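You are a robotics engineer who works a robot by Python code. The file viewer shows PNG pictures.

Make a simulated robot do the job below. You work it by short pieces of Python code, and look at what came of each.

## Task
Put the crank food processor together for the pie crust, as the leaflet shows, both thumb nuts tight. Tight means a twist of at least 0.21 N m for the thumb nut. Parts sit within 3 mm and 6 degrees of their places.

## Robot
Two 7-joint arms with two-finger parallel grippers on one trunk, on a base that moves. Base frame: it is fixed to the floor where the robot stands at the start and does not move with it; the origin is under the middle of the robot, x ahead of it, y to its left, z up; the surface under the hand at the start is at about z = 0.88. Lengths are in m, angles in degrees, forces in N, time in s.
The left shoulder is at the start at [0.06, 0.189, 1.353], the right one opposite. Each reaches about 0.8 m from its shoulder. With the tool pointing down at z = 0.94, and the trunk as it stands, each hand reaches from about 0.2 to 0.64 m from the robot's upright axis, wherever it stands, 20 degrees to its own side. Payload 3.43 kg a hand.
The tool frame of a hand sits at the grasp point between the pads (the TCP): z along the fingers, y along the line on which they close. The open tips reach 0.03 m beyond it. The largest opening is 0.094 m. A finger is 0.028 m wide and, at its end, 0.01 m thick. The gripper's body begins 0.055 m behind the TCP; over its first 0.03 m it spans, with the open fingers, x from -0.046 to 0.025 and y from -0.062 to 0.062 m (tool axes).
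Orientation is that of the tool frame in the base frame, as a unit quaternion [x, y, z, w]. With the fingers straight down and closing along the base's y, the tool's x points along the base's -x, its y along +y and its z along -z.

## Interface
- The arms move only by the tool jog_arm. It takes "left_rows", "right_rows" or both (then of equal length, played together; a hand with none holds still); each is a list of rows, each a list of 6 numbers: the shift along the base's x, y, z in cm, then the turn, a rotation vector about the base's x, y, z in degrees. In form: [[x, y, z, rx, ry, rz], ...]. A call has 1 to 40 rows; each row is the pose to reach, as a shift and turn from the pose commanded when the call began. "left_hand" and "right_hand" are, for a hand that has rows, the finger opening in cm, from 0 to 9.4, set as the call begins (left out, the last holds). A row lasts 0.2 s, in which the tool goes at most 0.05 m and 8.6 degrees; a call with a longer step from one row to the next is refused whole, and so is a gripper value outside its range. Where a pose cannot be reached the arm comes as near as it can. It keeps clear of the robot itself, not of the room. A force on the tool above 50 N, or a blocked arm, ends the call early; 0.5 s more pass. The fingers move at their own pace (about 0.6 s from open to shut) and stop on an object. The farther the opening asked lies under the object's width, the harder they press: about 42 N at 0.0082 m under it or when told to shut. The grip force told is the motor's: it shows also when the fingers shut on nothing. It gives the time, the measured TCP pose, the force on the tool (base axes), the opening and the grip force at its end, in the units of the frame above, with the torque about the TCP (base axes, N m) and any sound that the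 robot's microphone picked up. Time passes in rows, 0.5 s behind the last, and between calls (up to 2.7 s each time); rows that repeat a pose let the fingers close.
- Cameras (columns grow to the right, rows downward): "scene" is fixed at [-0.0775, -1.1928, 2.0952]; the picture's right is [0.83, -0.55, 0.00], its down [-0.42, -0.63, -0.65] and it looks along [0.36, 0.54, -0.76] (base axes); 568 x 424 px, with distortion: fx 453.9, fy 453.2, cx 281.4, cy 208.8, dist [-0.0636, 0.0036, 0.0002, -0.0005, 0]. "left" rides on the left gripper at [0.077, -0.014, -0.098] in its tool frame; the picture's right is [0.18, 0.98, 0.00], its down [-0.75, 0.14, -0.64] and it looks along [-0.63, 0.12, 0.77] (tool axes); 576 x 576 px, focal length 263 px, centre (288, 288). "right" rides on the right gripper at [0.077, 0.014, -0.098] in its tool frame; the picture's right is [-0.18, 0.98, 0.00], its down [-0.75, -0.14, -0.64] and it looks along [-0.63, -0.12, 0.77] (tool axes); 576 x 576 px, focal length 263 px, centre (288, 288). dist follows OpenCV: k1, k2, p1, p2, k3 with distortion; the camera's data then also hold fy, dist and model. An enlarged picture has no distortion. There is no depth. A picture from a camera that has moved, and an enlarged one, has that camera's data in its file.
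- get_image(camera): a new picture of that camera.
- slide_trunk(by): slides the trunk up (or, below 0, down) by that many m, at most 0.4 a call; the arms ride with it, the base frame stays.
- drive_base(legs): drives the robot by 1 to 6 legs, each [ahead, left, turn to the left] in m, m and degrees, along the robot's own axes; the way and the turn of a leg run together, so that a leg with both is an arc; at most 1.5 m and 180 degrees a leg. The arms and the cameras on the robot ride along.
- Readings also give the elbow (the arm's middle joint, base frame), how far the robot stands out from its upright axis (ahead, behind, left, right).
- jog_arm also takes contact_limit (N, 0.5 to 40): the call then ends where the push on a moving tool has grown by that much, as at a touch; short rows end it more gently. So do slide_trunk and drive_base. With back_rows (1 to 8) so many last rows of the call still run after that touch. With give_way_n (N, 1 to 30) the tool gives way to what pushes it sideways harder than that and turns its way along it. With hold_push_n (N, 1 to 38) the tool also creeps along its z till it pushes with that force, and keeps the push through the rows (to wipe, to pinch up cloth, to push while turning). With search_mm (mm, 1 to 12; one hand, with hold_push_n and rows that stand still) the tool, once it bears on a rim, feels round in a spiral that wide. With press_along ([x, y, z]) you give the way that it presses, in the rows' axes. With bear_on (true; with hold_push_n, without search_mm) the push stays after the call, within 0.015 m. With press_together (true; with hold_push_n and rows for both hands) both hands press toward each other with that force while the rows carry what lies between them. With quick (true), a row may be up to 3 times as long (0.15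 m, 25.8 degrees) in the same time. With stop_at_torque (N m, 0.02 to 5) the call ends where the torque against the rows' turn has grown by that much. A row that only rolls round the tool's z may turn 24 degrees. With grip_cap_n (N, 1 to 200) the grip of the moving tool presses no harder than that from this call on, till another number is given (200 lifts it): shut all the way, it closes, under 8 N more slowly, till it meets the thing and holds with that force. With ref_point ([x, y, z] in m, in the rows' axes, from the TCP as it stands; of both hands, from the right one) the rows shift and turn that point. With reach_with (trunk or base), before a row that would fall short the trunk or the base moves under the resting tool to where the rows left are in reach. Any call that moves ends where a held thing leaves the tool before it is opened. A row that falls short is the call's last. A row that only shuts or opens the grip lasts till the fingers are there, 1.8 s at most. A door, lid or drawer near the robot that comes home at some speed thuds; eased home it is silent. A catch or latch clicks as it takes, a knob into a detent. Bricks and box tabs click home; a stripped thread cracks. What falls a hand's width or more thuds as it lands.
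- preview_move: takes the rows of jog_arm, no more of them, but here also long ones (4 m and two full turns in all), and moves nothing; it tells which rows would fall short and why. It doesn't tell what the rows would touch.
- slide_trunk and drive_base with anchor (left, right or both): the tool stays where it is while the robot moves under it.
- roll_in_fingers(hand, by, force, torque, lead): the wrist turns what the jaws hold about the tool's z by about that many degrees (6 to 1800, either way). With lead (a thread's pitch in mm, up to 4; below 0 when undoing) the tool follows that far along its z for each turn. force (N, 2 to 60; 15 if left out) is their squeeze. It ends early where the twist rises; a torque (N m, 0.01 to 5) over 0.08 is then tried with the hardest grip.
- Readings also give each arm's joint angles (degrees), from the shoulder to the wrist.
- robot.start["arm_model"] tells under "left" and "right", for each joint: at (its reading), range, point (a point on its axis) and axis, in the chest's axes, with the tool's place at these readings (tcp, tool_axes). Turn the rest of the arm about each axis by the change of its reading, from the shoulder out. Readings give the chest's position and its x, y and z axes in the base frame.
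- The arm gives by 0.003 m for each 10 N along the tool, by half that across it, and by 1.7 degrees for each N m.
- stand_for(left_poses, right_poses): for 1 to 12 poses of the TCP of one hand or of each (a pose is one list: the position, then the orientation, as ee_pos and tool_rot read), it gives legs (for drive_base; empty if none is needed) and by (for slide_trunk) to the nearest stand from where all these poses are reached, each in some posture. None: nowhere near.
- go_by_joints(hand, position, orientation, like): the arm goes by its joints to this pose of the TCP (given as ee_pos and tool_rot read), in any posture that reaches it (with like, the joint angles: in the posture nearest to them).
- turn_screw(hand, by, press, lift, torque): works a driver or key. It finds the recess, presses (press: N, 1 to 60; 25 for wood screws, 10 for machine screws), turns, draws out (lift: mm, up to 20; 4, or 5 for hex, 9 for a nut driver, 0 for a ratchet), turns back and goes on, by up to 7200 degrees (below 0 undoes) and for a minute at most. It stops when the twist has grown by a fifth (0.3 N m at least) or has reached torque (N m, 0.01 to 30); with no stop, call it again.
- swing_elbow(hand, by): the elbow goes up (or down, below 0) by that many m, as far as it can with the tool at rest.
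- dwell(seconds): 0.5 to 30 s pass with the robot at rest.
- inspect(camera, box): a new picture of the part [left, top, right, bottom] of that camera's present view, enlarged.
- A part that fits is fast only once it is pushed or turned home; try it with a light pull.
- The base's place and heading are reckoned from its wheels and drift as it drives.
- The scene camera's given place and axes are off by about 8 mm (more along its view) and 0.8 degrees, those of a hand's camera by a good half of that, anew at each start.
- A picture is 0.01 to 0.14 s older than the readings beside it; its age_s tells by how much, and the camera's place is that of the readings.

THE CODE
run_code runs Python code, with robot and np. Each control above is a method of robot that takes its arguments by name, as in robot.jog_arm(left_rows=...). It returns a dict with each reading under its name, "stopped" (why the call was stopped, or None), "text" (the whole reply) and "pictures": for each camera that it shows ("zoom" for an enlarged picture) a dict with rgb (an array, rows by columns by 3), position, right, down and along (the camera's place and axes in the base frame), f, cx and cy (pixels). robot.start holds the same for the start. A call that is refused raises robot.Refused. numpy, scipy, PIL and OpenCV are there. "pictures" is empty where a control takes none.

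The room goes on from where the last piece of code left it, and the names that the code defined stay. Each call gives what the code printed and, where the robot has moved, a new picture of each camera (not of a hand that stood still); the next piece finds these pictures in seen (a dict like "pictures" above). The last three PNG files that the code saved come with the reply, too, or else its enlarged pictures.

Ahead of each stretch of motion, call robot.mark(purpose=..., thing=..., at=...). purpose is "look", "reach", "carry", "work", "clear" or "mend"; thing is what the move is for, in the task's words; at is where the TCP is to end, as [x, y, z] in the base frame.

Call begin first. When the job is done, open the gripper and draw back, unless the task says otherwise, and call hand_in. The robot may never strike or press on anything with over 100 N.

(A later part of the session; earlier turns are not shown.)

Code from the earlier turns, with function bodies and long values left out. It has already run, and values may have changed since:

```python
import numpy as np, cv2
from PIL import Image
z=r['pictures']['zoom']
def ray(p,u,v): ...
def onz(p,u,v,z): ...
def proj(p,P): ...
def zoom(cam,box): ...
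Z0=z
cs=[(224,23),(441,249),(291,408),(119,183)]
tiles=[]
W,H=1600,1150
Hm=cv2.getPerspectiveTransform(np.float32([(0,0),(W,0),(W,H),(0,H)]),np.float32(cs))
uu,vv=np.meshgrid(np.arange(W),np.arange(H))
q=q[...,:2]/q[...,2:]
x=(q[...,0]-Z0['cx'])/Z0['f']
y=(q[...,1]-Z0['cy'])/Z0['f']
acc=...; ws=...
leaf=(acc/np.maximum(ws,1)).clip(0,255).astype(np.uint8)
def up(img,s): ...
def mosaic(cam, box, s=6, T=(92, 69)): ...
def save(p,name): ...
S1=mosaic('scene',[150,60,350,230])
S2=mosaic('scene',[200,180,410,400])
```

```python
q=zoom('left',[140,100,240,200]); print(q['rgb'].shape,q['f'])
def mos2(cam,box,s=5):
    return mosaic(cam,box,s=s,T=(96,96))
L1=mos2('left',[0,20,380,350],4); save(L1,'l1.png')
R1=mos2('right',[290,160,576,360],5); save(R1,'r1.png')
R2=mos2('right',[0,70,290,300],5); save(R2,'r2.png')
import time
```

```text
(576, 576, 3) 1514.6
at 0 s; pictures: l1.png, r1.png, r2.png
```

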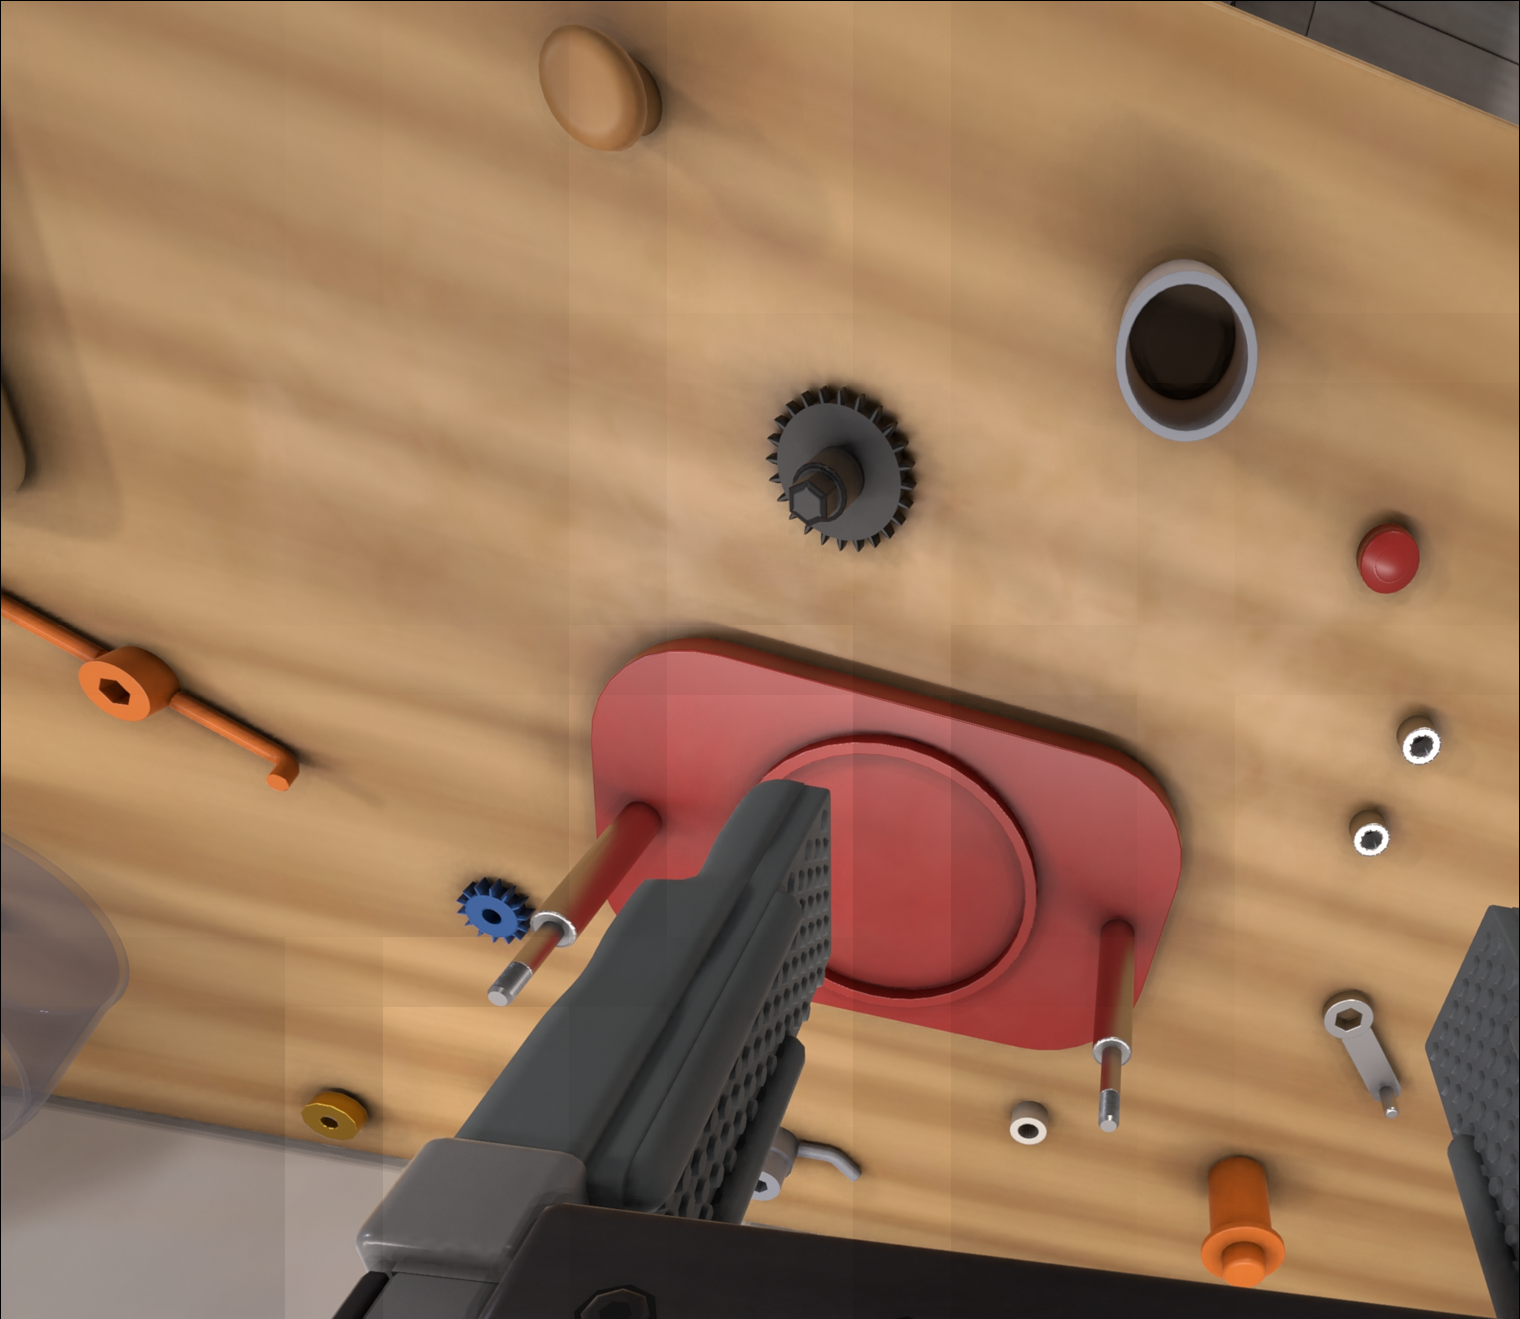

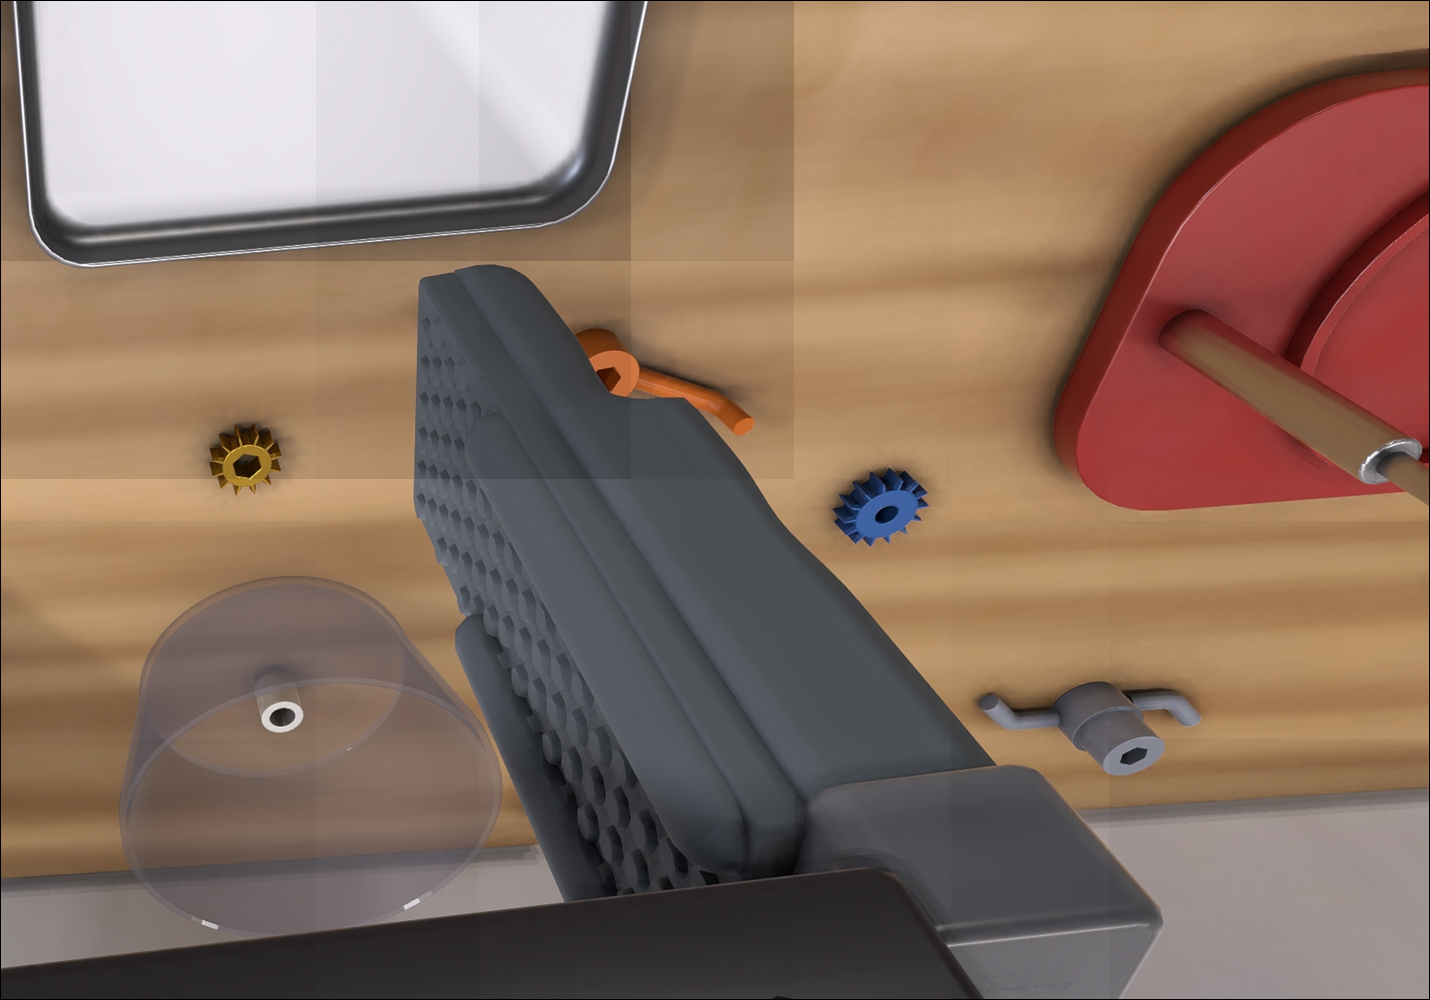

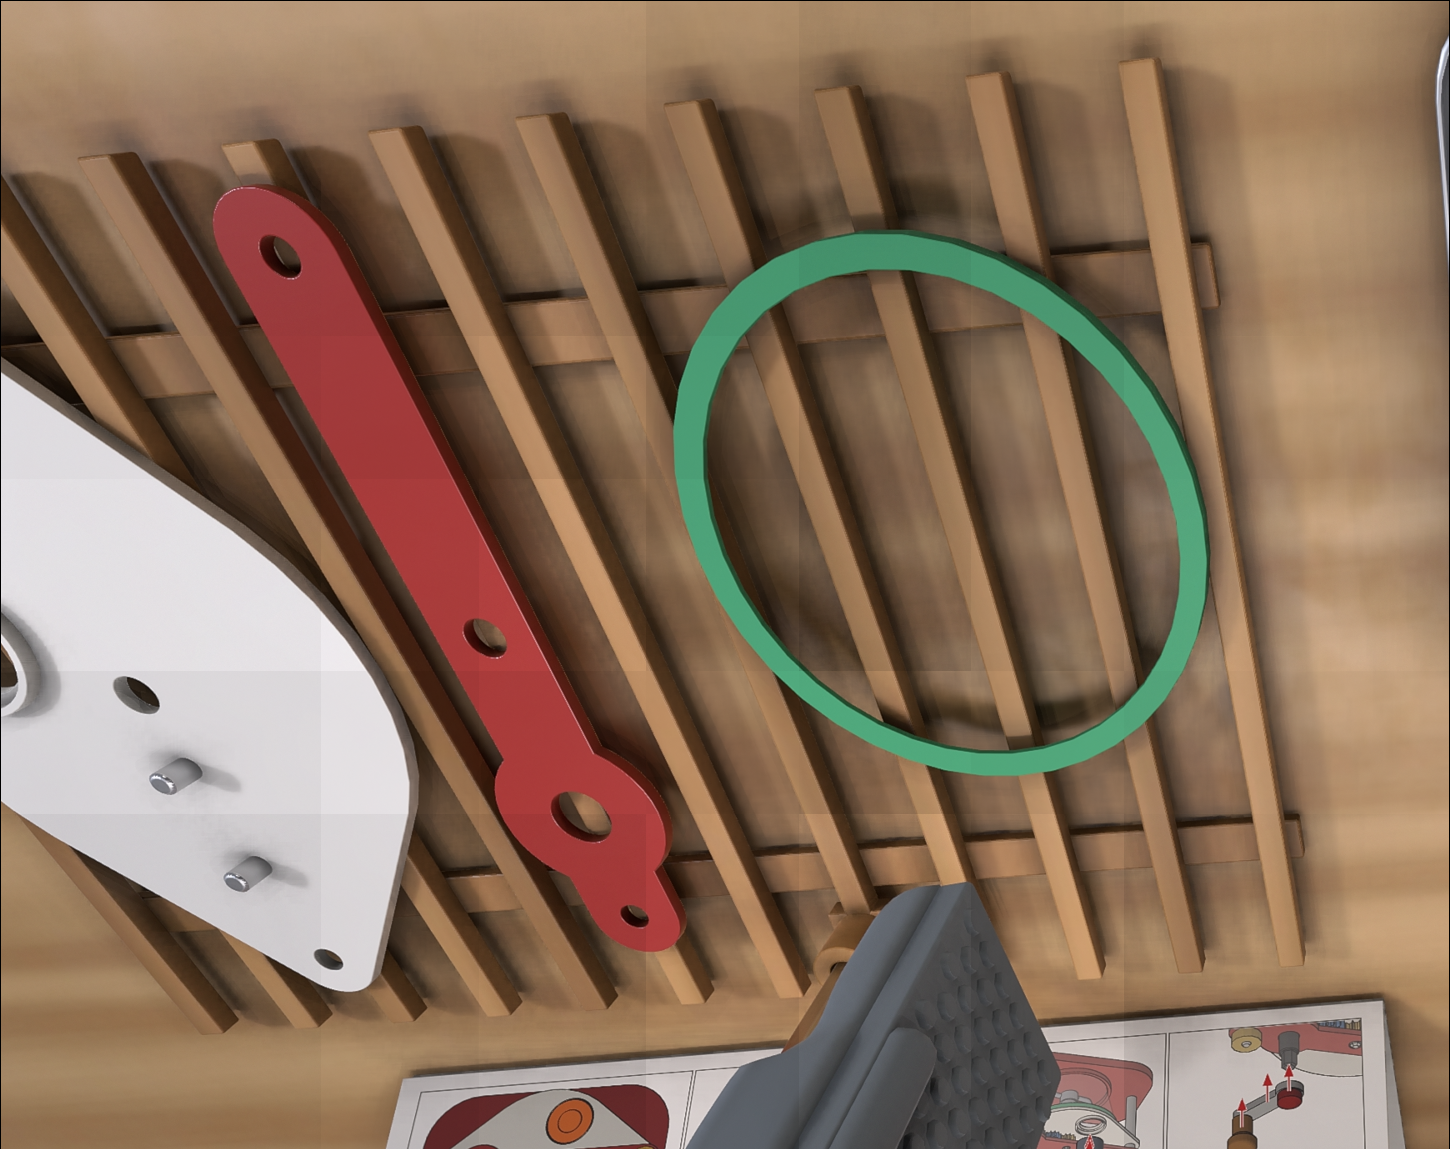

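```python
np.set_printoptions(precision=4,suppress=True,linewidth=160)
def tri(obs):
    A=np.zeros((3,3));b=np.zeros(3);rs=[]
    for p,u,v in obs:
        o,d=ray(p,u,v);M=np.eye(3)-np.outer(d,d);A+=M;b+=M@o;rs.append((o,M))
    X=np.linalg.solve(A,b)
    return X,[round(1000*np.linalg.norm(M@(X-o)),1) for o,M in rs]
OBS0={
'blue':[(S1,743,576),(L1,491,916),(R1,886,514)],
'orange':[(S1,729,733),(L1,114,691)],
'orange_tip':[(S1,722,663),(L1,278,783),(R1,744,426)],
'gold':[(S1,871,862),(R1,246,466)],
'bowlboss':[(S1,1031,757),(R1,282,716)],
'greyblade':[(S1,813,374),(R1,1134,755),(L1,760,1186)],
'nut1':[(S1,909,506),(L1,329,1122)],
'sp1':[(S1,247,335),(L1,1421,746)],
'sp2':[(S1,308,318),(L1,1371,839)],
'tube':[(S1,161,441),(L1,1186,355)],
'biggear':[(S1,323,508),(L1,808,502)],
'cap':[(S1,187,398),(L1,1388,564)],
'crankhex':[(S1,418,262),(L1,1348,1018)],
'pusher':[(S1,585,147),(L1,1244,1272)],
'br_h1':[(S2,520,879),(R2,280,257)],
'br_h2':[(S2,715,787),(R2,485,638)],
'br_h3':[(S2,830,733),(R2,581,817)],
'br_h4':[(S2,902,699),(R2,635,916)],
'lid_c':[(S2,872,1001),(R2,136,695)],
'lid_p1':[(S2,923,964),(R2,163,783)],
'lid_p2':[(S2,993,928),(R2,237,881)],
'lid_h2':[(S2,1065,903),(R2,329,959)],
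'leafBL':[(S2,745,276),(R2,1382,1001)],
'leafBR':[(S2,1211,894),(R2,402,1079)],
'ring':[(S2,525,548),(R2,942,520)],
}
for k,o in OBS0.items(): print(k,*tri(o))
print(onz(L1,498,997,0.99),onz(L1,1108,1125,0.99),onz(L1,640,820,0.892),onz(L1,1118,935,0.892))
print(onz(S1,1032,582,0.893),onz(L1,1028,1131,0.892),onz(S1,254,680,0.88),onz(S2,669,1104,.91),onz(S2,885,1108,.91))
print(robot.start['arm_model'])
```

```text
blue [ 0.6127 -0.1018  0.8915] [np.float64(6.8), np.float64(4.0), np.float64(9.0)]
orange [ 0.5228 -0.2149  0.9001] [np.float64(0.1), np.float64(0.1)]
orange_tip [ 0.5543 -0.1691  0.9002] [np.float64(7.1), np.float64(3.3), np.float64(8.9)]
gold [ 0.5273 -0.3625  0.9202] [np.float64(1.7), np.float64(1.7)]
bowlboss [ 0.6452 -0.3563  0.9321] [np.float64(0.2), np.float64(0.2)]
greyblade [0.7477 0.0189 0.9156] [np.float64(6.7), np.float64(8.8), np.float64(5.3)]
nut1 [ 0.6947 -0.1569  0.9539] [np.float64(2.8), np.float64(2.8)]
sp1 [0.444  0.2829 0.9143] [np.float64(0.7), np.float64(0.7)]
sp2 [0.487  0.2768 0.9136] [np.float64(0.6), np.float64(0.6)]
tube [0.3337 0.167  0.9519] [np.float64(2.2), np.float64(2.2)]
biggear [0.3939 0.0603 0.9435] [np.float64(1.2), np.float64(1.2)]
cap [0.3838 0.2511 0.908 ] [np.float64(2.5), np.float64(2.5)]
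crankhex [0.5844 0.299  0.9058] [np.float64(2.4), np.float64(2.4)]
pusher [0.7154 0.2778 0.9613] [np.float64(5.5), np.float64(5.5)]
br_h1 [ 0.2507 -0.7169  0.9169] [np.float64(5.1), np.float64(5.1)]
br_h2 [ 0.3525 -0.7285  0.9181] [np.float64(4.5), np.float64(4.5)]
br_h3 [ 0.4147 -0.7357  0.9187] [np.float64(4.1), np.float64(4.1)]
br_h4 [ 0.4546 -0.7402  0.9188] [np.float64(3.9), np.float64(3.9)]
lid_c [ 0.3486 -0.8521  0.9171] [np.float64(4.6), np.float64(4.6)]
lid_p1 [ 0.3738 -0.8545  0.9293] [np.float64(4.3), np.float64(4.3)]
lid_p2 [ 0.4107 -0.8585  0.9296] [np.float64(4.2), np.float64(4.2)]
lid_h2 [ 0.4509 -0.8637  0.9178] [np.float64(4.1), np.float64(4.1)]
leafBL [ 0.5503 -0.4843  0.9094] [np.float64(2.2), np.float64(2.2)]
leafBR [ 0.5167 -0.8936  0.903 ] [np.float64(3.9), np.float64(3.9)]
ring [ 0.3474 -0.5713  0.9227] [np.float64(1.9), np.float64(1.9)]
[ 0.5719 -0.0439  0.99  ] [0.5936 0.1874 0.99  ] [ 0.5459 -0.0257  0.892 ] [0.5649 0.1843 0.892 ]
[ 0.7633 -0.2038  0.893 ] [0.696  0.1573 0.892 ] [0.3073 0.0074 0.88  ] [ 0.2428 -0.8379  0.91  ] [ 0.3205 -0.8917  0.91  ]
{'left': {'at': [-4.27, 12.76, 18.92, 116.7, 0.06, 31.58, 4.21], 'range': [[-129.0, 129.0], [-18.0, 155.0], [-26.0, 95.0], [2.0, 147.0], [-164.0, 164.0], [-115.0, 55.0], [-172.0, 172.0]], 'point': [[0.0585, 0.1897, -0.0997], [0.0584, 0.1898, 0.0003], [0.0932, 0.1873, 0.1552], [0.2056, 0.179, 0.2723], [0.2804, 0.1734, 0.2168], [0.3767, 0.1661, 0.0603], [0.3769, 0.166, -0.0097]], 'axis': [[-0.0012, 0.0007, 1.0], [0.0745, 0.9972, -0.0006], [0.0745, 0.9972, -0.0006], [0.0745, 0.9972, -0.0006], [-0.5239, 0.0397, 0.8509], [0.0735, 0.9973, -0.0012], [-0.0019, 0.0013, 1.0]], 'slides': [False, False, False, False, False, False, False], 'tcp': [0.3771, 0.1658, -0.1447], 'tool_axes': [[-1.0, 0.0002, -0.0019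], [0.0002, 1.0, -0.0013], [0.0019, -0.0013, -1.0]]}, 'right': {'at': [40.11, 19.06, 10.75, 111.42, -0.01, 38.78, -40.11], 'range': [[-129.0, 129.0], [-18.0, 155.0], [-26.0, 95.0], [2.0, 147.0], [-164.0, 164.0], [-115.0, 55.0], [-172.0, 172.0]], 'point': [[0.0585, -0.1879, -0.0994], [0.0584, -0.1879, 0.0006], [0.0979, -0.2211, 0.1507], [0.1811, -0.2913, 0.2714], [0.2433, -0.3437, 0.2258], [0.3315, -0.418, 0.0826], [0.3316, -0.418, 0.0126]], 'axis': [[0.0012, -0.0007, -1.0], [0.6443, 0.7648, 0.0002], [0.6443, 0.7648, 0.0002], [0.6443, 0.7648, 0.0002], [0.48, -0.4041, -0.7787], [0.6442, 0.7649, 0.0001], [0.0011, -0.0008, -1.0]], 'slides': [False, False, False, False, False, False, False], 'tcp': [0.3318, -0.4181, -0.1224], 'tool_axes': [[-1.0, -0.0001, -0.0011], [-0.0001, 1.0, -0.0008], [0.0011, -0.0008, -1.0]]}}
at 0 s; pictures: none, as the robot has not moved
```

```python
SC=robot.start['pictures']['scene']
print('edge',onz(S1,2,470,0.88),onz(S1,300,1020,0.88),onz(S2,555,1355,0.88))
print('back',onz(S1,580,10,0.88),onz(S1,1200,722,0.88))
print('base front',onz(SC,185,255,0.22),onz(SC,212,310,0.22),onz(SC,130,345,0.22))
for k in ['left_ee_pos','left_tool_rot','right_ee_pos','right_tool_rot','chest position']: print(k,repr(robot.start[k]))
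S3=mosaic('scene',[0,0,260,400],s=3); save(S3,'s3.png')
D=[0,1,0,0]
def P(x,y,z): return [x,y,z]+D
try:
    r=robot.stand_for(left_poses=[P(.715,.278,.97),P(.75,.02,.93),P(.556,.079,.96),P(.556,.079,1.1),P(.31,0.01,.93),P(.334,.167,.96),P(.546,-.026,1.05)],
                  right_poses=[P(.32,-.89,.945),P(.76,-.2,.915),P(.556,.079,1.05),P(.52,.10,1.05),P(.6,-.35,.96)])
    print(r)
except Exception as e: print(e)
```

```text
edge [0.2539 0.2851 0.88  ] [ 0.2079 -0.2535  0.88  ] [ 0.1471 -0.8904  0.88  ]
back [0.8739 0.559  0.88  ] [ 0.7834 -0.3534  0.88  ]
base front [0.2342 0.1471 0.22  ] [ 0.2031 -0.1976  0.22  ] [-0.1778 -0.1514  0.22  ]
left_ee_pos [0.3802, 0.1638, 1.2073]
left_tool_rot [0.0, 1.0, 0.0, 0.0]
right_ee_pos [0.3339, -0.4188, 1.2285]
right_tool_rot [0.0, 1.0, 0.0, -0.001]
chest position [0.0015, -0.001, 1.3538]
{'stopped': None, 'text': 'legs: None\nby: None', 'legs': None, 'by': None, 'pictures': {}}
at 0 s; pictures: scene, s3.png
```

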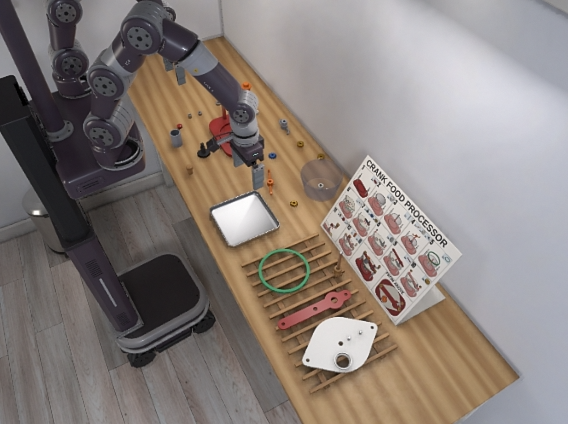

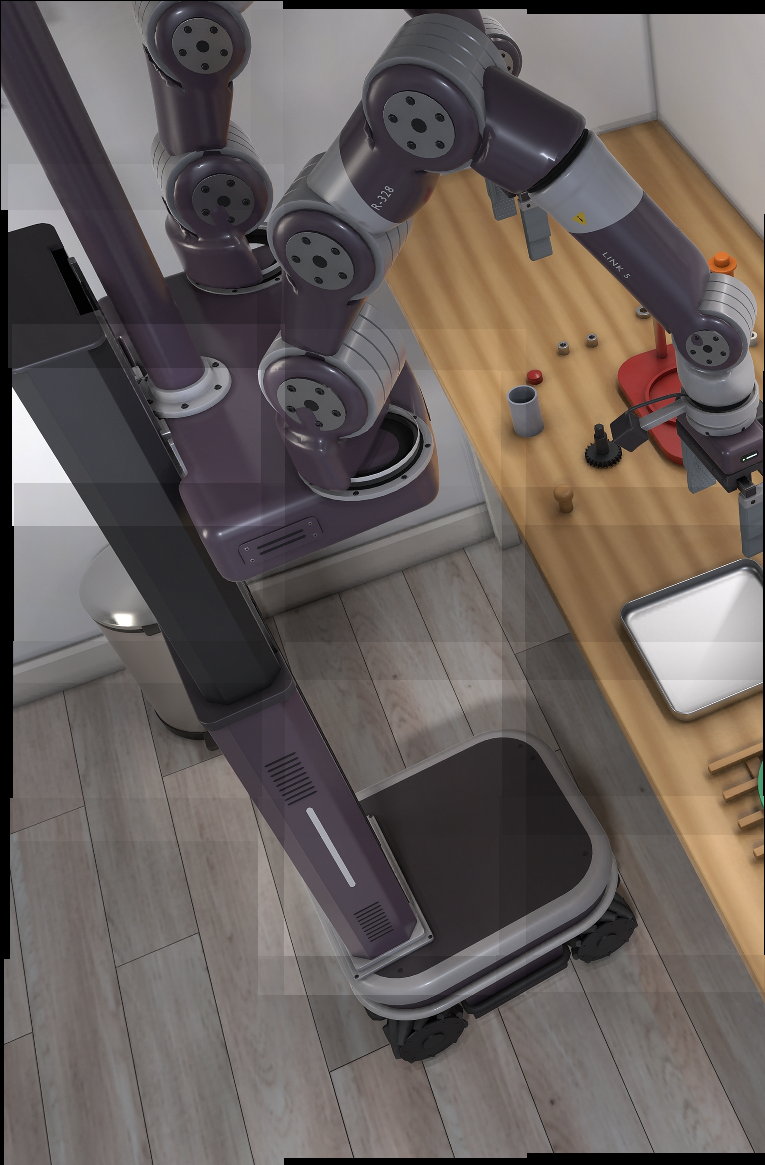

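```python
from scipy.spatial.transform import Rotation as Rot
def Rz(a): return Rot.from_euler('z',a,degrees=True)
RD=Rot.from_quat([0,1,0,0])
def Pq(x,y,z,psi=0): return [x,y,z]+list((Rz(psi)*RD).as_quat())
r=robot.preview_move(left_rows=[[ -15,0,-25,0,0,0],[-18,0,-28,0,0,0],[-21,0,-28,0,0,0]]); print(r)
r=robot.preview_move(right_rows=[[ 20,20,-30,0,0,0],[26,23,-31,0,0,0],[28,23,-31,0,0,0],[30,23,-31,0,0,0]]); print(r['text'])
tests={
'A':dict(left_poses=[Pq(.75,.02,.93),Pq(.696,.157,.915),Pq(.556,.079,1.08),Pq(.556,.079,.94)],right_poses=[Pq(.392,-.857,.945,83),Pq(.556,.079,1.1),Pq(.556,.079,.95),Pq(.6,-.35,.96),Pq(.47,-.66,1.1)]),
'all':dict(left_poses=[Pq(.75,.02,.93),Pq(.394,.06,.95),Pq(.556,.079,1.08),Pq(.715,.278,.98)],right_poses=[Pq(.392,-.857,.945,83),Pq(.556,.079,1.1),Pq(.76,-.2,.915)]),
'B':dict(left_poses=[Pq(.394,.06,.95),Pq(.556,.079,1.08),Pq(.444,.283,.915)],right_poses=[Pq(.35,-.73,.945,-6),Pq(.556,.079,1.1,-95),Pq(.76,-.2,.915)]),
'C':dict(left_poses=[Pq(.31,.007,.94),Pq(.334,.167,.96),Pq(.384,.251,.915),Pq(.715,.278,.98)]),
}
for k,t in tests.items(): print(k,robot.stand_for(**t)['text'])
```

```text
{'stopped': None, 'text': "left hand would fall short: row 3 (row 3: the arm would meet the robot's body; short by 0.01 m and 0.0 degrees; the last pose is in reach with the trunk moved by 0.05 m; with reach_with the robot looks for a place from which the rows are in reach)", 'left hand would fall short': "row 3 (row 3: the arm would meet the robot's body; short by 0.01 m and 0.0 degrees; the last pose is in reach with the trunk moved by 0.05 m; with reach_with the robot looks for a place from which the rows are in reach)", 'pictures': {}}
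right hand would fall short: row 3, 4 (row 3: joint 6 at its end (1 is at the shoulder); short by 0.007 m and 0.0 degrees; no clear posture reaches the last pose from here; it does with the base 0.1 m ahead and 0.0 to the left; it does with the tool turned by [0.0, -30.0, 0.0] degrees about the base axes; with reach_with the robot looks for a place from which the rows are in reach)
A legs: None
by: None
all legs: None
by: None
B legs: None
by: None
C legs: [[0.075, 0.075, 0.0], [0.0, 0.0, -15.0]]
by: 0.0
at 0 s; pictures: scene
```

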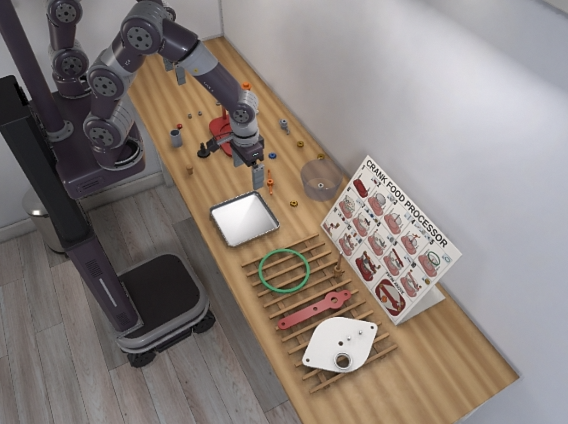

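```python
ST=dict(robot.start)
def emu(hand,stand,dz,p,psi):
    x,y,h=stand
    q=Rz(-h).apply([p[0]-x,p[1]-y,p[2]-dz]); ps=psi-h
    d=(q-np.array(ST[hand+'_ee_pos']))*100
    rows=[[d[0],d[1],max(d[2],-12),0,0,ps],[d[0],d[1],d[2],0,0,ps]]
    t=robot.preview_move(**{hand+'_rows':rows})['text']
    return 'ok' if 'would fall short: row' not in t else t[t.find('row'):][:110]
items=[('right','lidpins',(.392,-.857,.945),83),('right','bridge',(.35,-.73,.945),-6),('right','shaft',(.47,-.66,1.0),0),('right','ring',(.42,-.57,.945),-90),
('right','bowl',(.65,-.29,.96),0),('right','ctrlow',(.556,.079,.95),0),('right','ctr',(.556,.079,1.06),-5),('right','ctr-95',(.556,.079,1.03),-95),('right','nut2',(.76,-.2,.913),0),('right','nut1',(.75,-.1,.913),0),('right','big',(.394,.06,.95),0),
('left','grey',(.75,.02,.925),0),('left','white',(.696,.157,.913),0),('left','pusher',(.715,.278,.98),0),('left','big',(.394,.06,.95),0),('left','nut1',(.75,-.1,.913),0),('left','ctr',(.556,.079,1.06),0),
('left','knob',(.31,.007,.94),0),('left','tube',(.334,.167,.96),0),('left','cap',(.384,.251,.915),0)]
for stand,dz in [((.19,-.15,-5),0),((.17,-.15,-5),-.06)]:
    print(stand,dz)
    for h,n,p,psi in items: print('  ',h,n,emu(h,stand,dz,p,psi))
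```

```text
(0.19, -0.15, -5) 0
   right lidpins ok
   right bridge ok
   right shaft ok
   right ring ok
   right bowl ok
   right ctrlow row 1, 2 (row 1: the arm would meet the other arm; short by 0.182 m and 1.0 degrees; the last pose is in reach
   right ctr row 1, 2 (row 1: the arm would meet the other arm; short by 0.182 m and 0.0 degrees; no clear posture reaches 
   right ctr-95 row 1, 2 (row 1: the arm would meet the other arm; short by 0.182 m and 24.0 degrees; the last pose is in reac
   right nut2 ok
   right nut1 row 1, 2 (row 1: joint 6 at its end (1 is at the shoulder); short by 0.027 m and 0.0 degrees; no clear posture
   right big row 1, 2 (row 1: the arm would meet the robot's body; short by 0.274 m and 2.0 degrees; no clear posture reach
   left grey ok
   left white ok
   left pusher ok
   left big row 1, 2 (row 1: the arm would meet the robot's body; short by 0.1 m and 2.0 degrees; the last pose is in reac
   left nut1 ok
   left ctr ok
   left knob row 1, 2 (row 1: the arm would meet the robot's body; short by 0.163 m and 2.0 degrees; no clear posture reach
   left tube row 1, 2 (row 1: the arm would meet the robot's body; short by 0.169 m and 2.0 degrees; another posture of the
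   left cap ok
(0.17, -0.15, -5) -0.06
   right lidpins ok
   right bridge ok
   right shaft ok
   right ring ok
   right bowl ok
   right ctrlow row 1, 2 (row 1: the arm would meet the other arm; short by 0.189 m and 1.0 degrees; no clear posture reaches 
   right ctr row 1, 2 (row 1: the arm would meet the other arm; short by 0.187 m and 0.0 degrees; no clear posture reaches 
   right ctr-95 row 1, 2 (row 1: the arm would meet the other arm; short by 0.189 m and 24.0 degrees; no clear posture reaches
   right nut2 row 1, 2 (row 1: joint 6 at its end (1 is at the shoulder); short by 0.019 m and 0.0 degrees; no clear posture
   right nut1 row 1, 2 (row 1: joint 6 at its end (1 is at the shoulder); short by 0.052 m and 0.0 degrees; no clear posture
   right big row 1, 2 (row 1: the arm would meet the robot's body; short by 0.247 m and 2.0 degrees; another posture of the
   left grey ok
   left white ok
   left pusher ok
   left big row 1, 2 (row 1: the arm would meet the robot's body; short by 0.077 m and 2.0 degrees; another posture of the
   left nut1 ok
   left ctr ok
   left knob row 1, 2 (row 1: the arm would meet the robot's body; short by 0.145 m and 2.0 degrees; no clear posture reach
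   left tube row 1 (row 1: the arm would meet the robot's body; short by 0.149 m and 2.0 degrees; another posture of the ar
   left cap ok
at 0 s; pictures: scene
```

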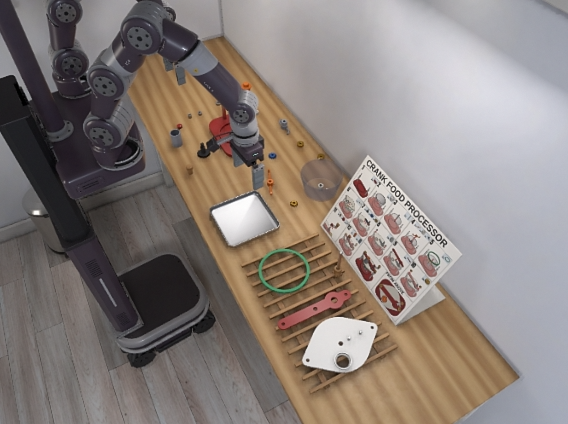

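```python
def toolT(st,hand):
    return np.array(st[hand+'_ee_pos']),Rot.from_quat(st[hand+'_tool_rot']).as_matrix()
FR=mos2('right',[60,200,530,400],3.4); FL=mos2('left',[70,200,480,400],3.8)
def drawpts(p,pts,col=(255,0,0),r=3,img=None):
    im=p['rgb'].copy() if img is None else img
    for u,v in proj(p,pts): cv2.circle(im,(int(round(u*16)),int(round(v*16))),r*16,col,1,cv2.LINE_AA,4)
    return im
for p,h,n in [(FR,'right','a.png'),(FL,'left','b.png')]:
    t,Rm=toolT(ST,h)
    pts=[t+Rm@np.array([x,y,z]) for x in(-.014,.014) for y in(-.047,.047) for z in(.03,.01,-.01,-.03)]
    save(drawpts(p,pts),n)
    print(h,Rm.T@(p['position']-t),Rm.T@p['right'],Rm.T@p['down'],Rm.T@p['along'])
F3=mosaic('scene',[225,140,285,200],s=12); save(F3,'c.png')
```

```text
right [ 0.0747  0.0126 -0.0985] [-0.1843  0.9828 -0.0009] [-0.7534 -0.1419 -0.6421] [-0.6311 -0.1176  0.7667]
left [ 0.0767 -0.0132 -0.0981] [ 0.1861  0.9825 -0.0004] [-0.7538  0.1425 -0.6413] [-0.6301  0.1197  0.7672]
at 0 s; pictures: a.png, b.png, c.png
```

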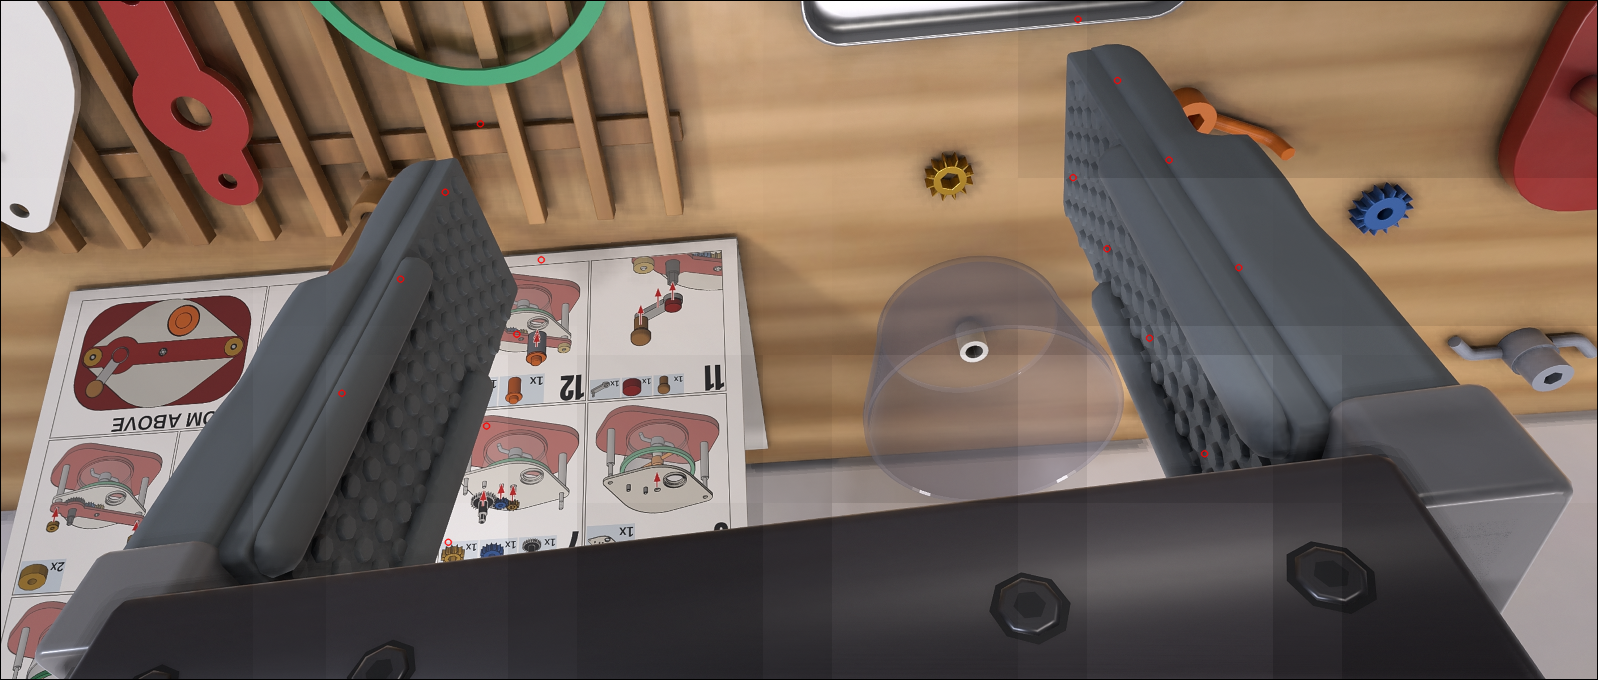

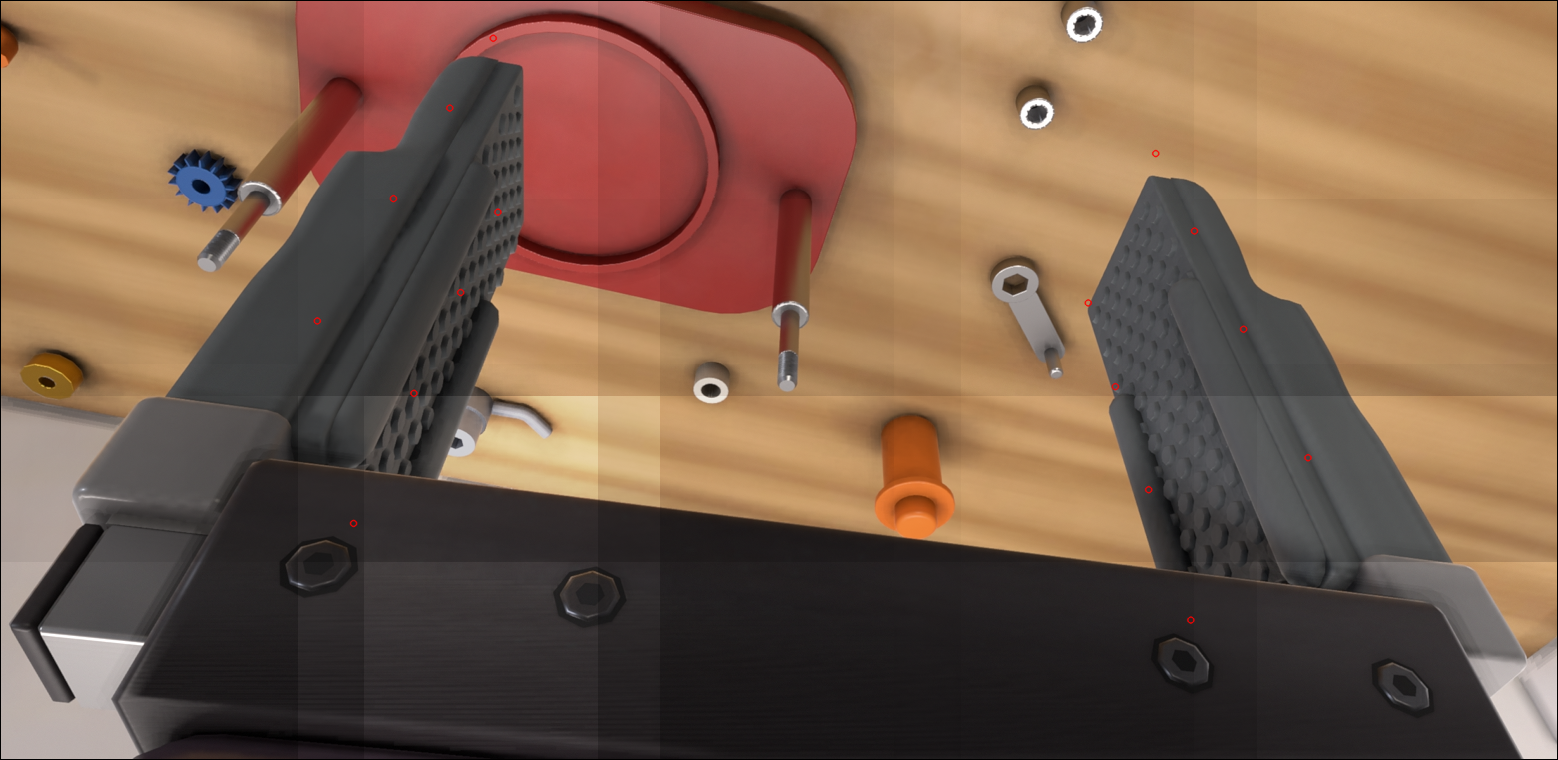

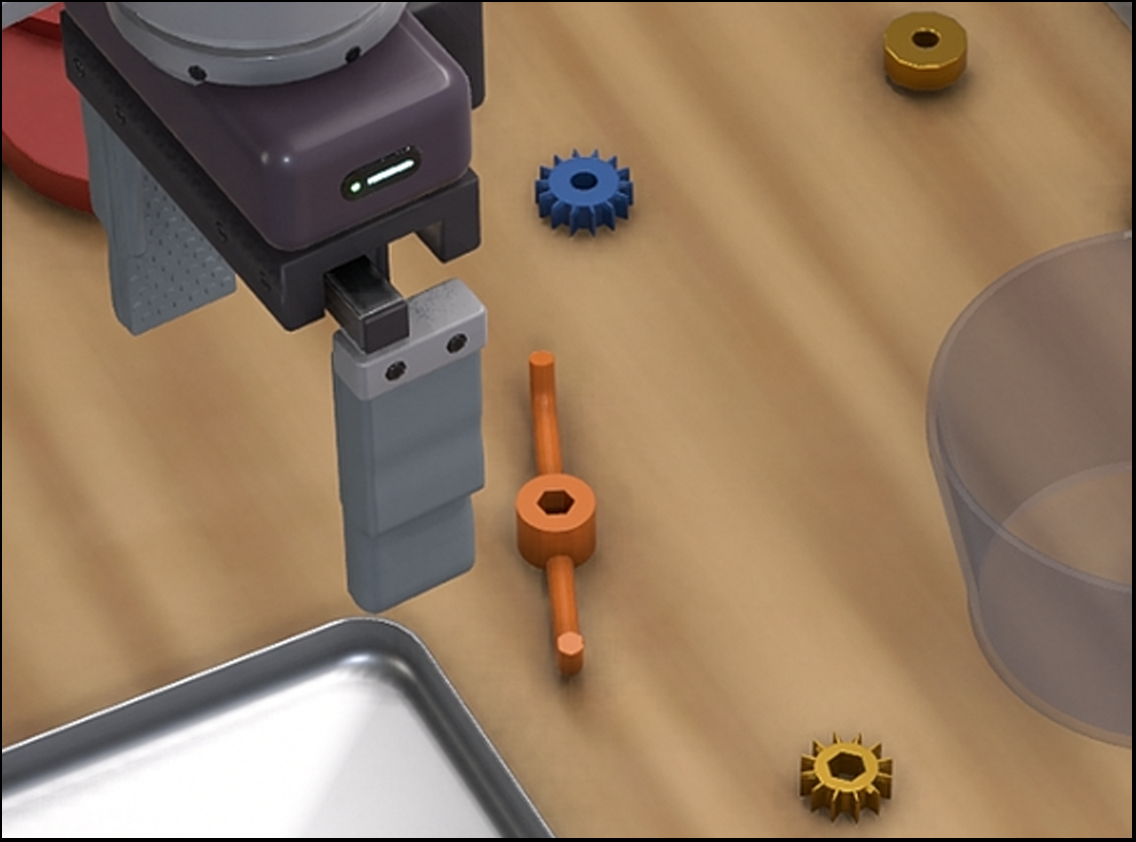

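```python
def grid(img,step=100,col=(0,255,255)):
    im=img.copy();h,w=im.shape[:2]
    for x in range(0,w,step):
        cv2.line(im,(x,0),(x,8),col,1); cv2.putText(im,str(x),(x+2,20),0,.4,col,1)
    for y in range(0,h,step):
        cv2.line(im,(0,y),(8,y),col,1); cv2.putText(im,str(y),(10,y+4),0,.4,col,1)
    return im
def gam(img,g=0.7): return (255*(img/255.)**g).astype(np.uint8)
TR1=zoom('right',[150,225,246,321]);TR2=zoom('right',[345,200,441,296])
TL1=zoom('left',[150,200,246,296]);TL2=zoom('left',[330,225,426,321])
save(np.hstack([gam(TR1['rgb']),gam(TR2['rgb'])]),'a.png'); save(np.hstack([gam(TL1['rgb']),gam(TL2['rgb'])]),'b.png')
print([ (q['f'],q['cx'],q['cy']) for q in (TR1,TR2,TL1,TL2)])
print(TR1['position'],R1['position'],robot.start['pictures']['right']['position'])
```

```text
[(1577.7, 828.0, 378.0), (1577.7, -342.0, 528.0), (1577.7, 828.0, 528.0), (1577.7, -252.0, 378.0)]
[ 0.2594 -0.4062  1.3271] [ 0.2594 -0.4062  1.3271] [ 0.2594 -0.4062  1.3271]
at 0 s; pictures: a.png, b.png
```

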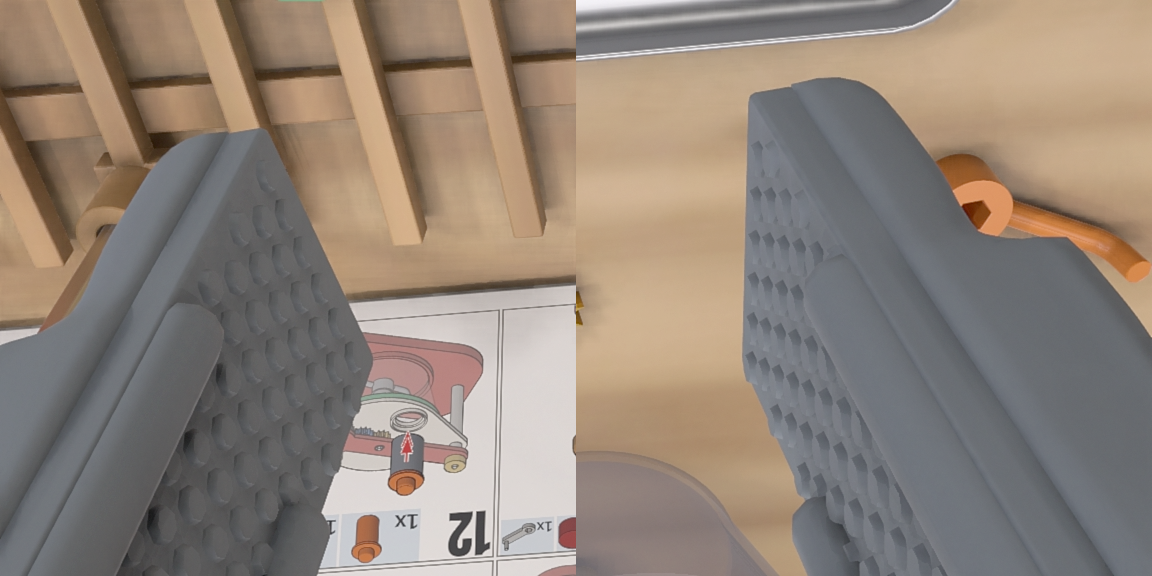

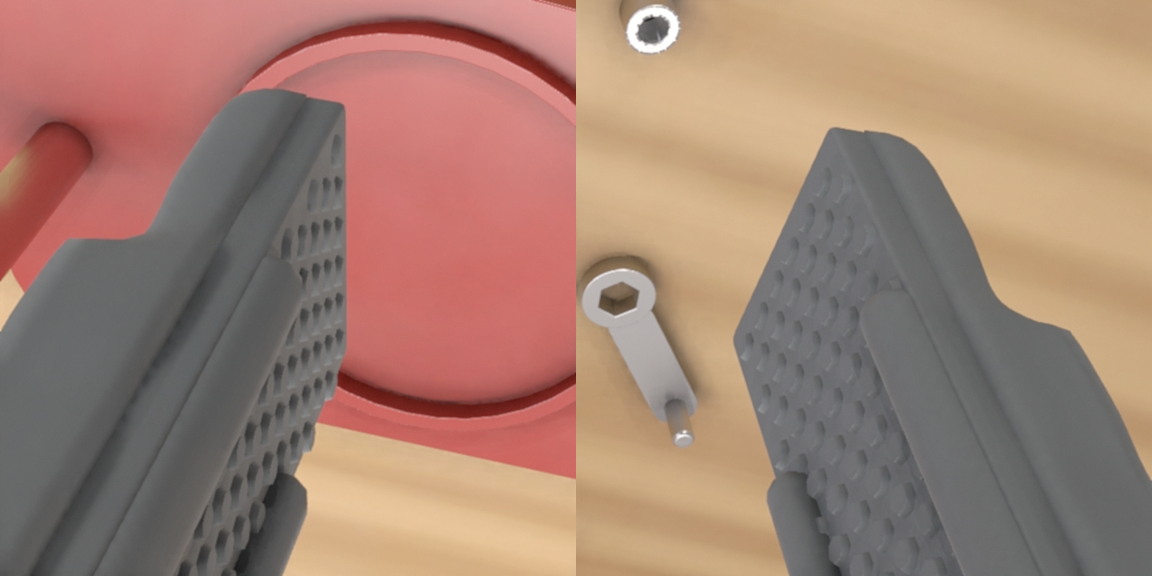

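```python
from scipy.optimize import least_squares
def orth(M):
    U,_,Vt=np.linalg.svd(M); return U@Vt
NOM={'left':(np.array([.077,-.014,-.098]),orth(np.array([[.1843,.9828,0],[-.7538,.1415,-.6417],[-.6305,.1183,.767]]).T)),
     'right':(np.array([.077,.014,-.098]),orth(np.array([[-.1843,.9828,0],[-.7538,-.1415,-.6417],[-.6305,-.1183,.767]]).T))}
def nrm(p,u,v): return np.array([(u-p['cx'])/p['f'],(v-p['cy'])/p['f']])
SR=mos2('right',[80,350,480,425],4); SL=mos2('left',[130,325,460,400],4)
save(gam(SR['rgb'],.5),'a.png'); save(gam(SL['rgb'],.5),'b.png')
```

```text
at 0 s; pictures: a.png, b.png
```

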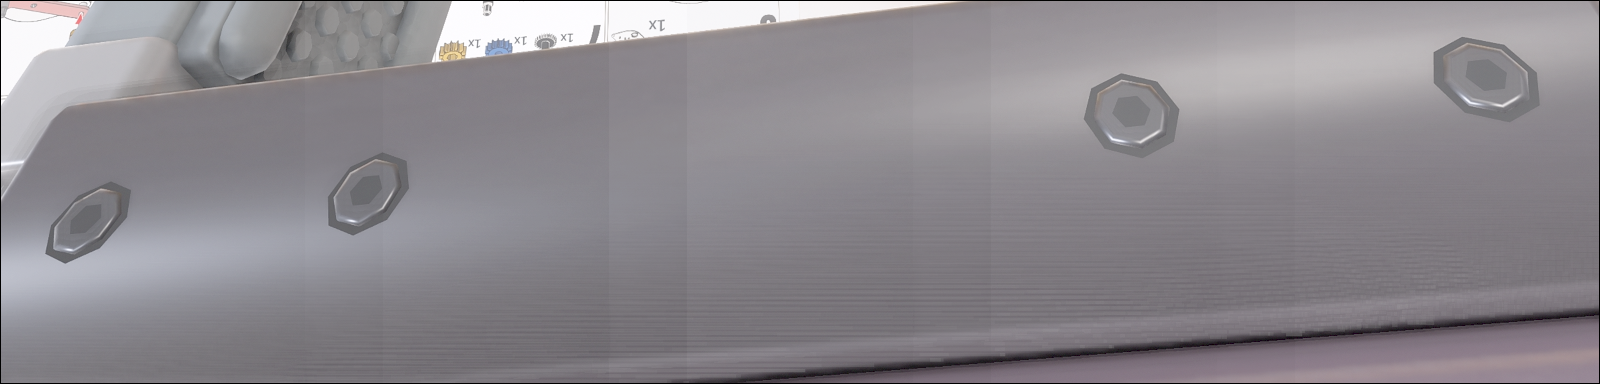

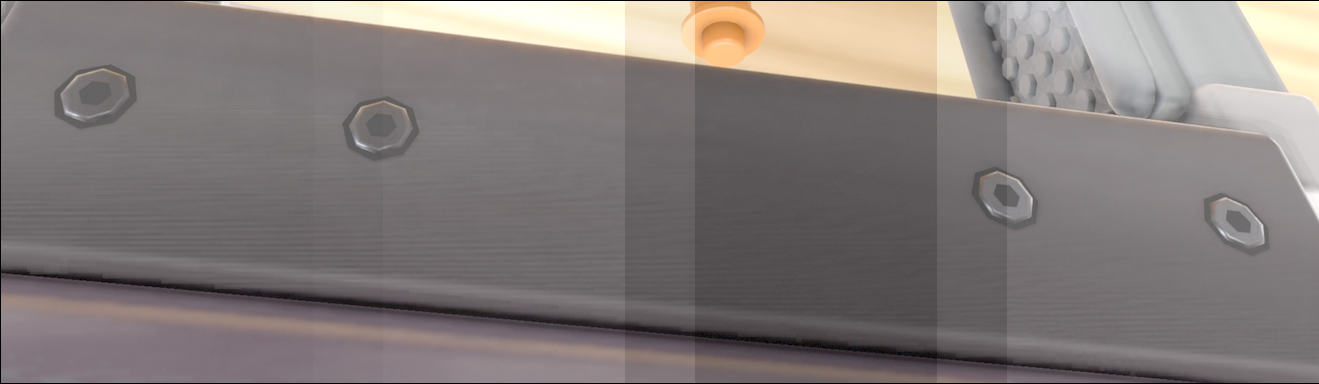

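```python
FING={'right':[nrm(TR1,262,127),nrm(TR1,374,360),nrm(TR2,173,94),nrm(TR2,166,358)],
      'left':[nrm(TL1,346,102),nrm(TL1,347,357),nrm(TL2,255,127),nrm(TL2,157,340)]}
SCR={'right':[nrm(SR,*c) for c in [(88,222.5),(368,193.5),(1132,115),(1486.5,79)]],
     'left':[nrm(SL,*c) for c in [(95.5,96),(381,128),(1005.5,197.5),(1237.5,224)]]}
def mount(h,v): return NOM[h][0]+v[:3], NOM[h][1]@Rot.from_rotvec(v[3:6]).as_matrix()
def fing_res(ms,g):
    w,e,dz,sx,sz,y1,y2=g; out=[]
    tips=[(w,-.047-e,.03+dz),(-w,-.047-e,.03+dz),(w,.047+e,.03+dz),(-w,.047+e,.03+dz)]
    scr=[(sx,-y2,sz),(sx,-y1,sz),(sx,y1,sz),(sx,y2,sz)]
    for h in ('left','right'):
        c,M=ms[h]
        for X,o in zip(tips,FING[h]):
            q=M.T@(np.array(X)-c); out+=list((q[:2]/q[2]-o)*1578/3)
        for X,o in zip(scr,SCR[h]):
            q=M.T@(np.array(X)-c); out+=list((q[:2]/q[2]-o)*1578/1.5)
    out+=[e/.0007,dz/.0005,(sx-.025)/.002]
    return out
def res(v):
    ms={'left':mount('left',v[:6]),'right':mount('right',v[6:12])}
    return fing_res(ms,v[12:])+list(v[0:3]/.004)+list(v[6:9]/.004)+list(v[3:6]/.007)+list(v[9:12]/.007)
s=least_squares(res,np.r_[np.zeros(12),.013,0,0,.025,-.06,.025,.045],x_scale=.001)
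cov=np.linalg.inv(s.jac.T@s.jac)
print(s.x*1000); print(np.sqrt(np.diag(cov))*1000); print(np.round(s.fun,1))
MV={'left':s.x[:6].copy(),'right':s.x[6:12].copy()}; GV=s.x[12:].copy()
for h in MV: print(h,mount(h,MV[h])[0],np.degrees(MV[h][3:]))
```

```text
[  5.6276  -2.1416  -4.2236  -4.077    1.8943  -3.6928  -1.7818   0.7182   5.7644   5.3705   5.7762   1.047   13.489   -0.0791  -0.0241  23.8607 -62.2724
  21.225   38.6944]
[1.1332 0.3976 1.6343 4.6398 2.3894 1.3049 1.0342 0.3414 1.518  4.613  2.1221 1.1993 0.1963 0.5473 0.4946 0.754  1.2069 0.3481 0.628 ]
[-0.   1.2  0.1 -1.3  0.2  0.1  0.   0.3 -0.1  0.1 -0.  -0.   0.   0.2  0.1 -0.4  0.4 -0.4 -0.1 -0.5  0.2 -0.9  0.2  1.4  0.   0.1  0.   0.2 -0.   0.1 -0.1
 -0.3 -0.1 -0.  -0.6  1.4 -0.5 -1.1 -0.4  0.2  1.4 -0.6  0.3 -0.5  0.8  0.8  0.1]
left [ 0.0826 -0.0161 -0.1022] [-0.2336  0.1085 -0.2116]
right [ 0.0752  0.0147 -0.0922] [0.3077 0.331  0.06  ]
at 0 s; pictures: none, as the robot has not moved
```

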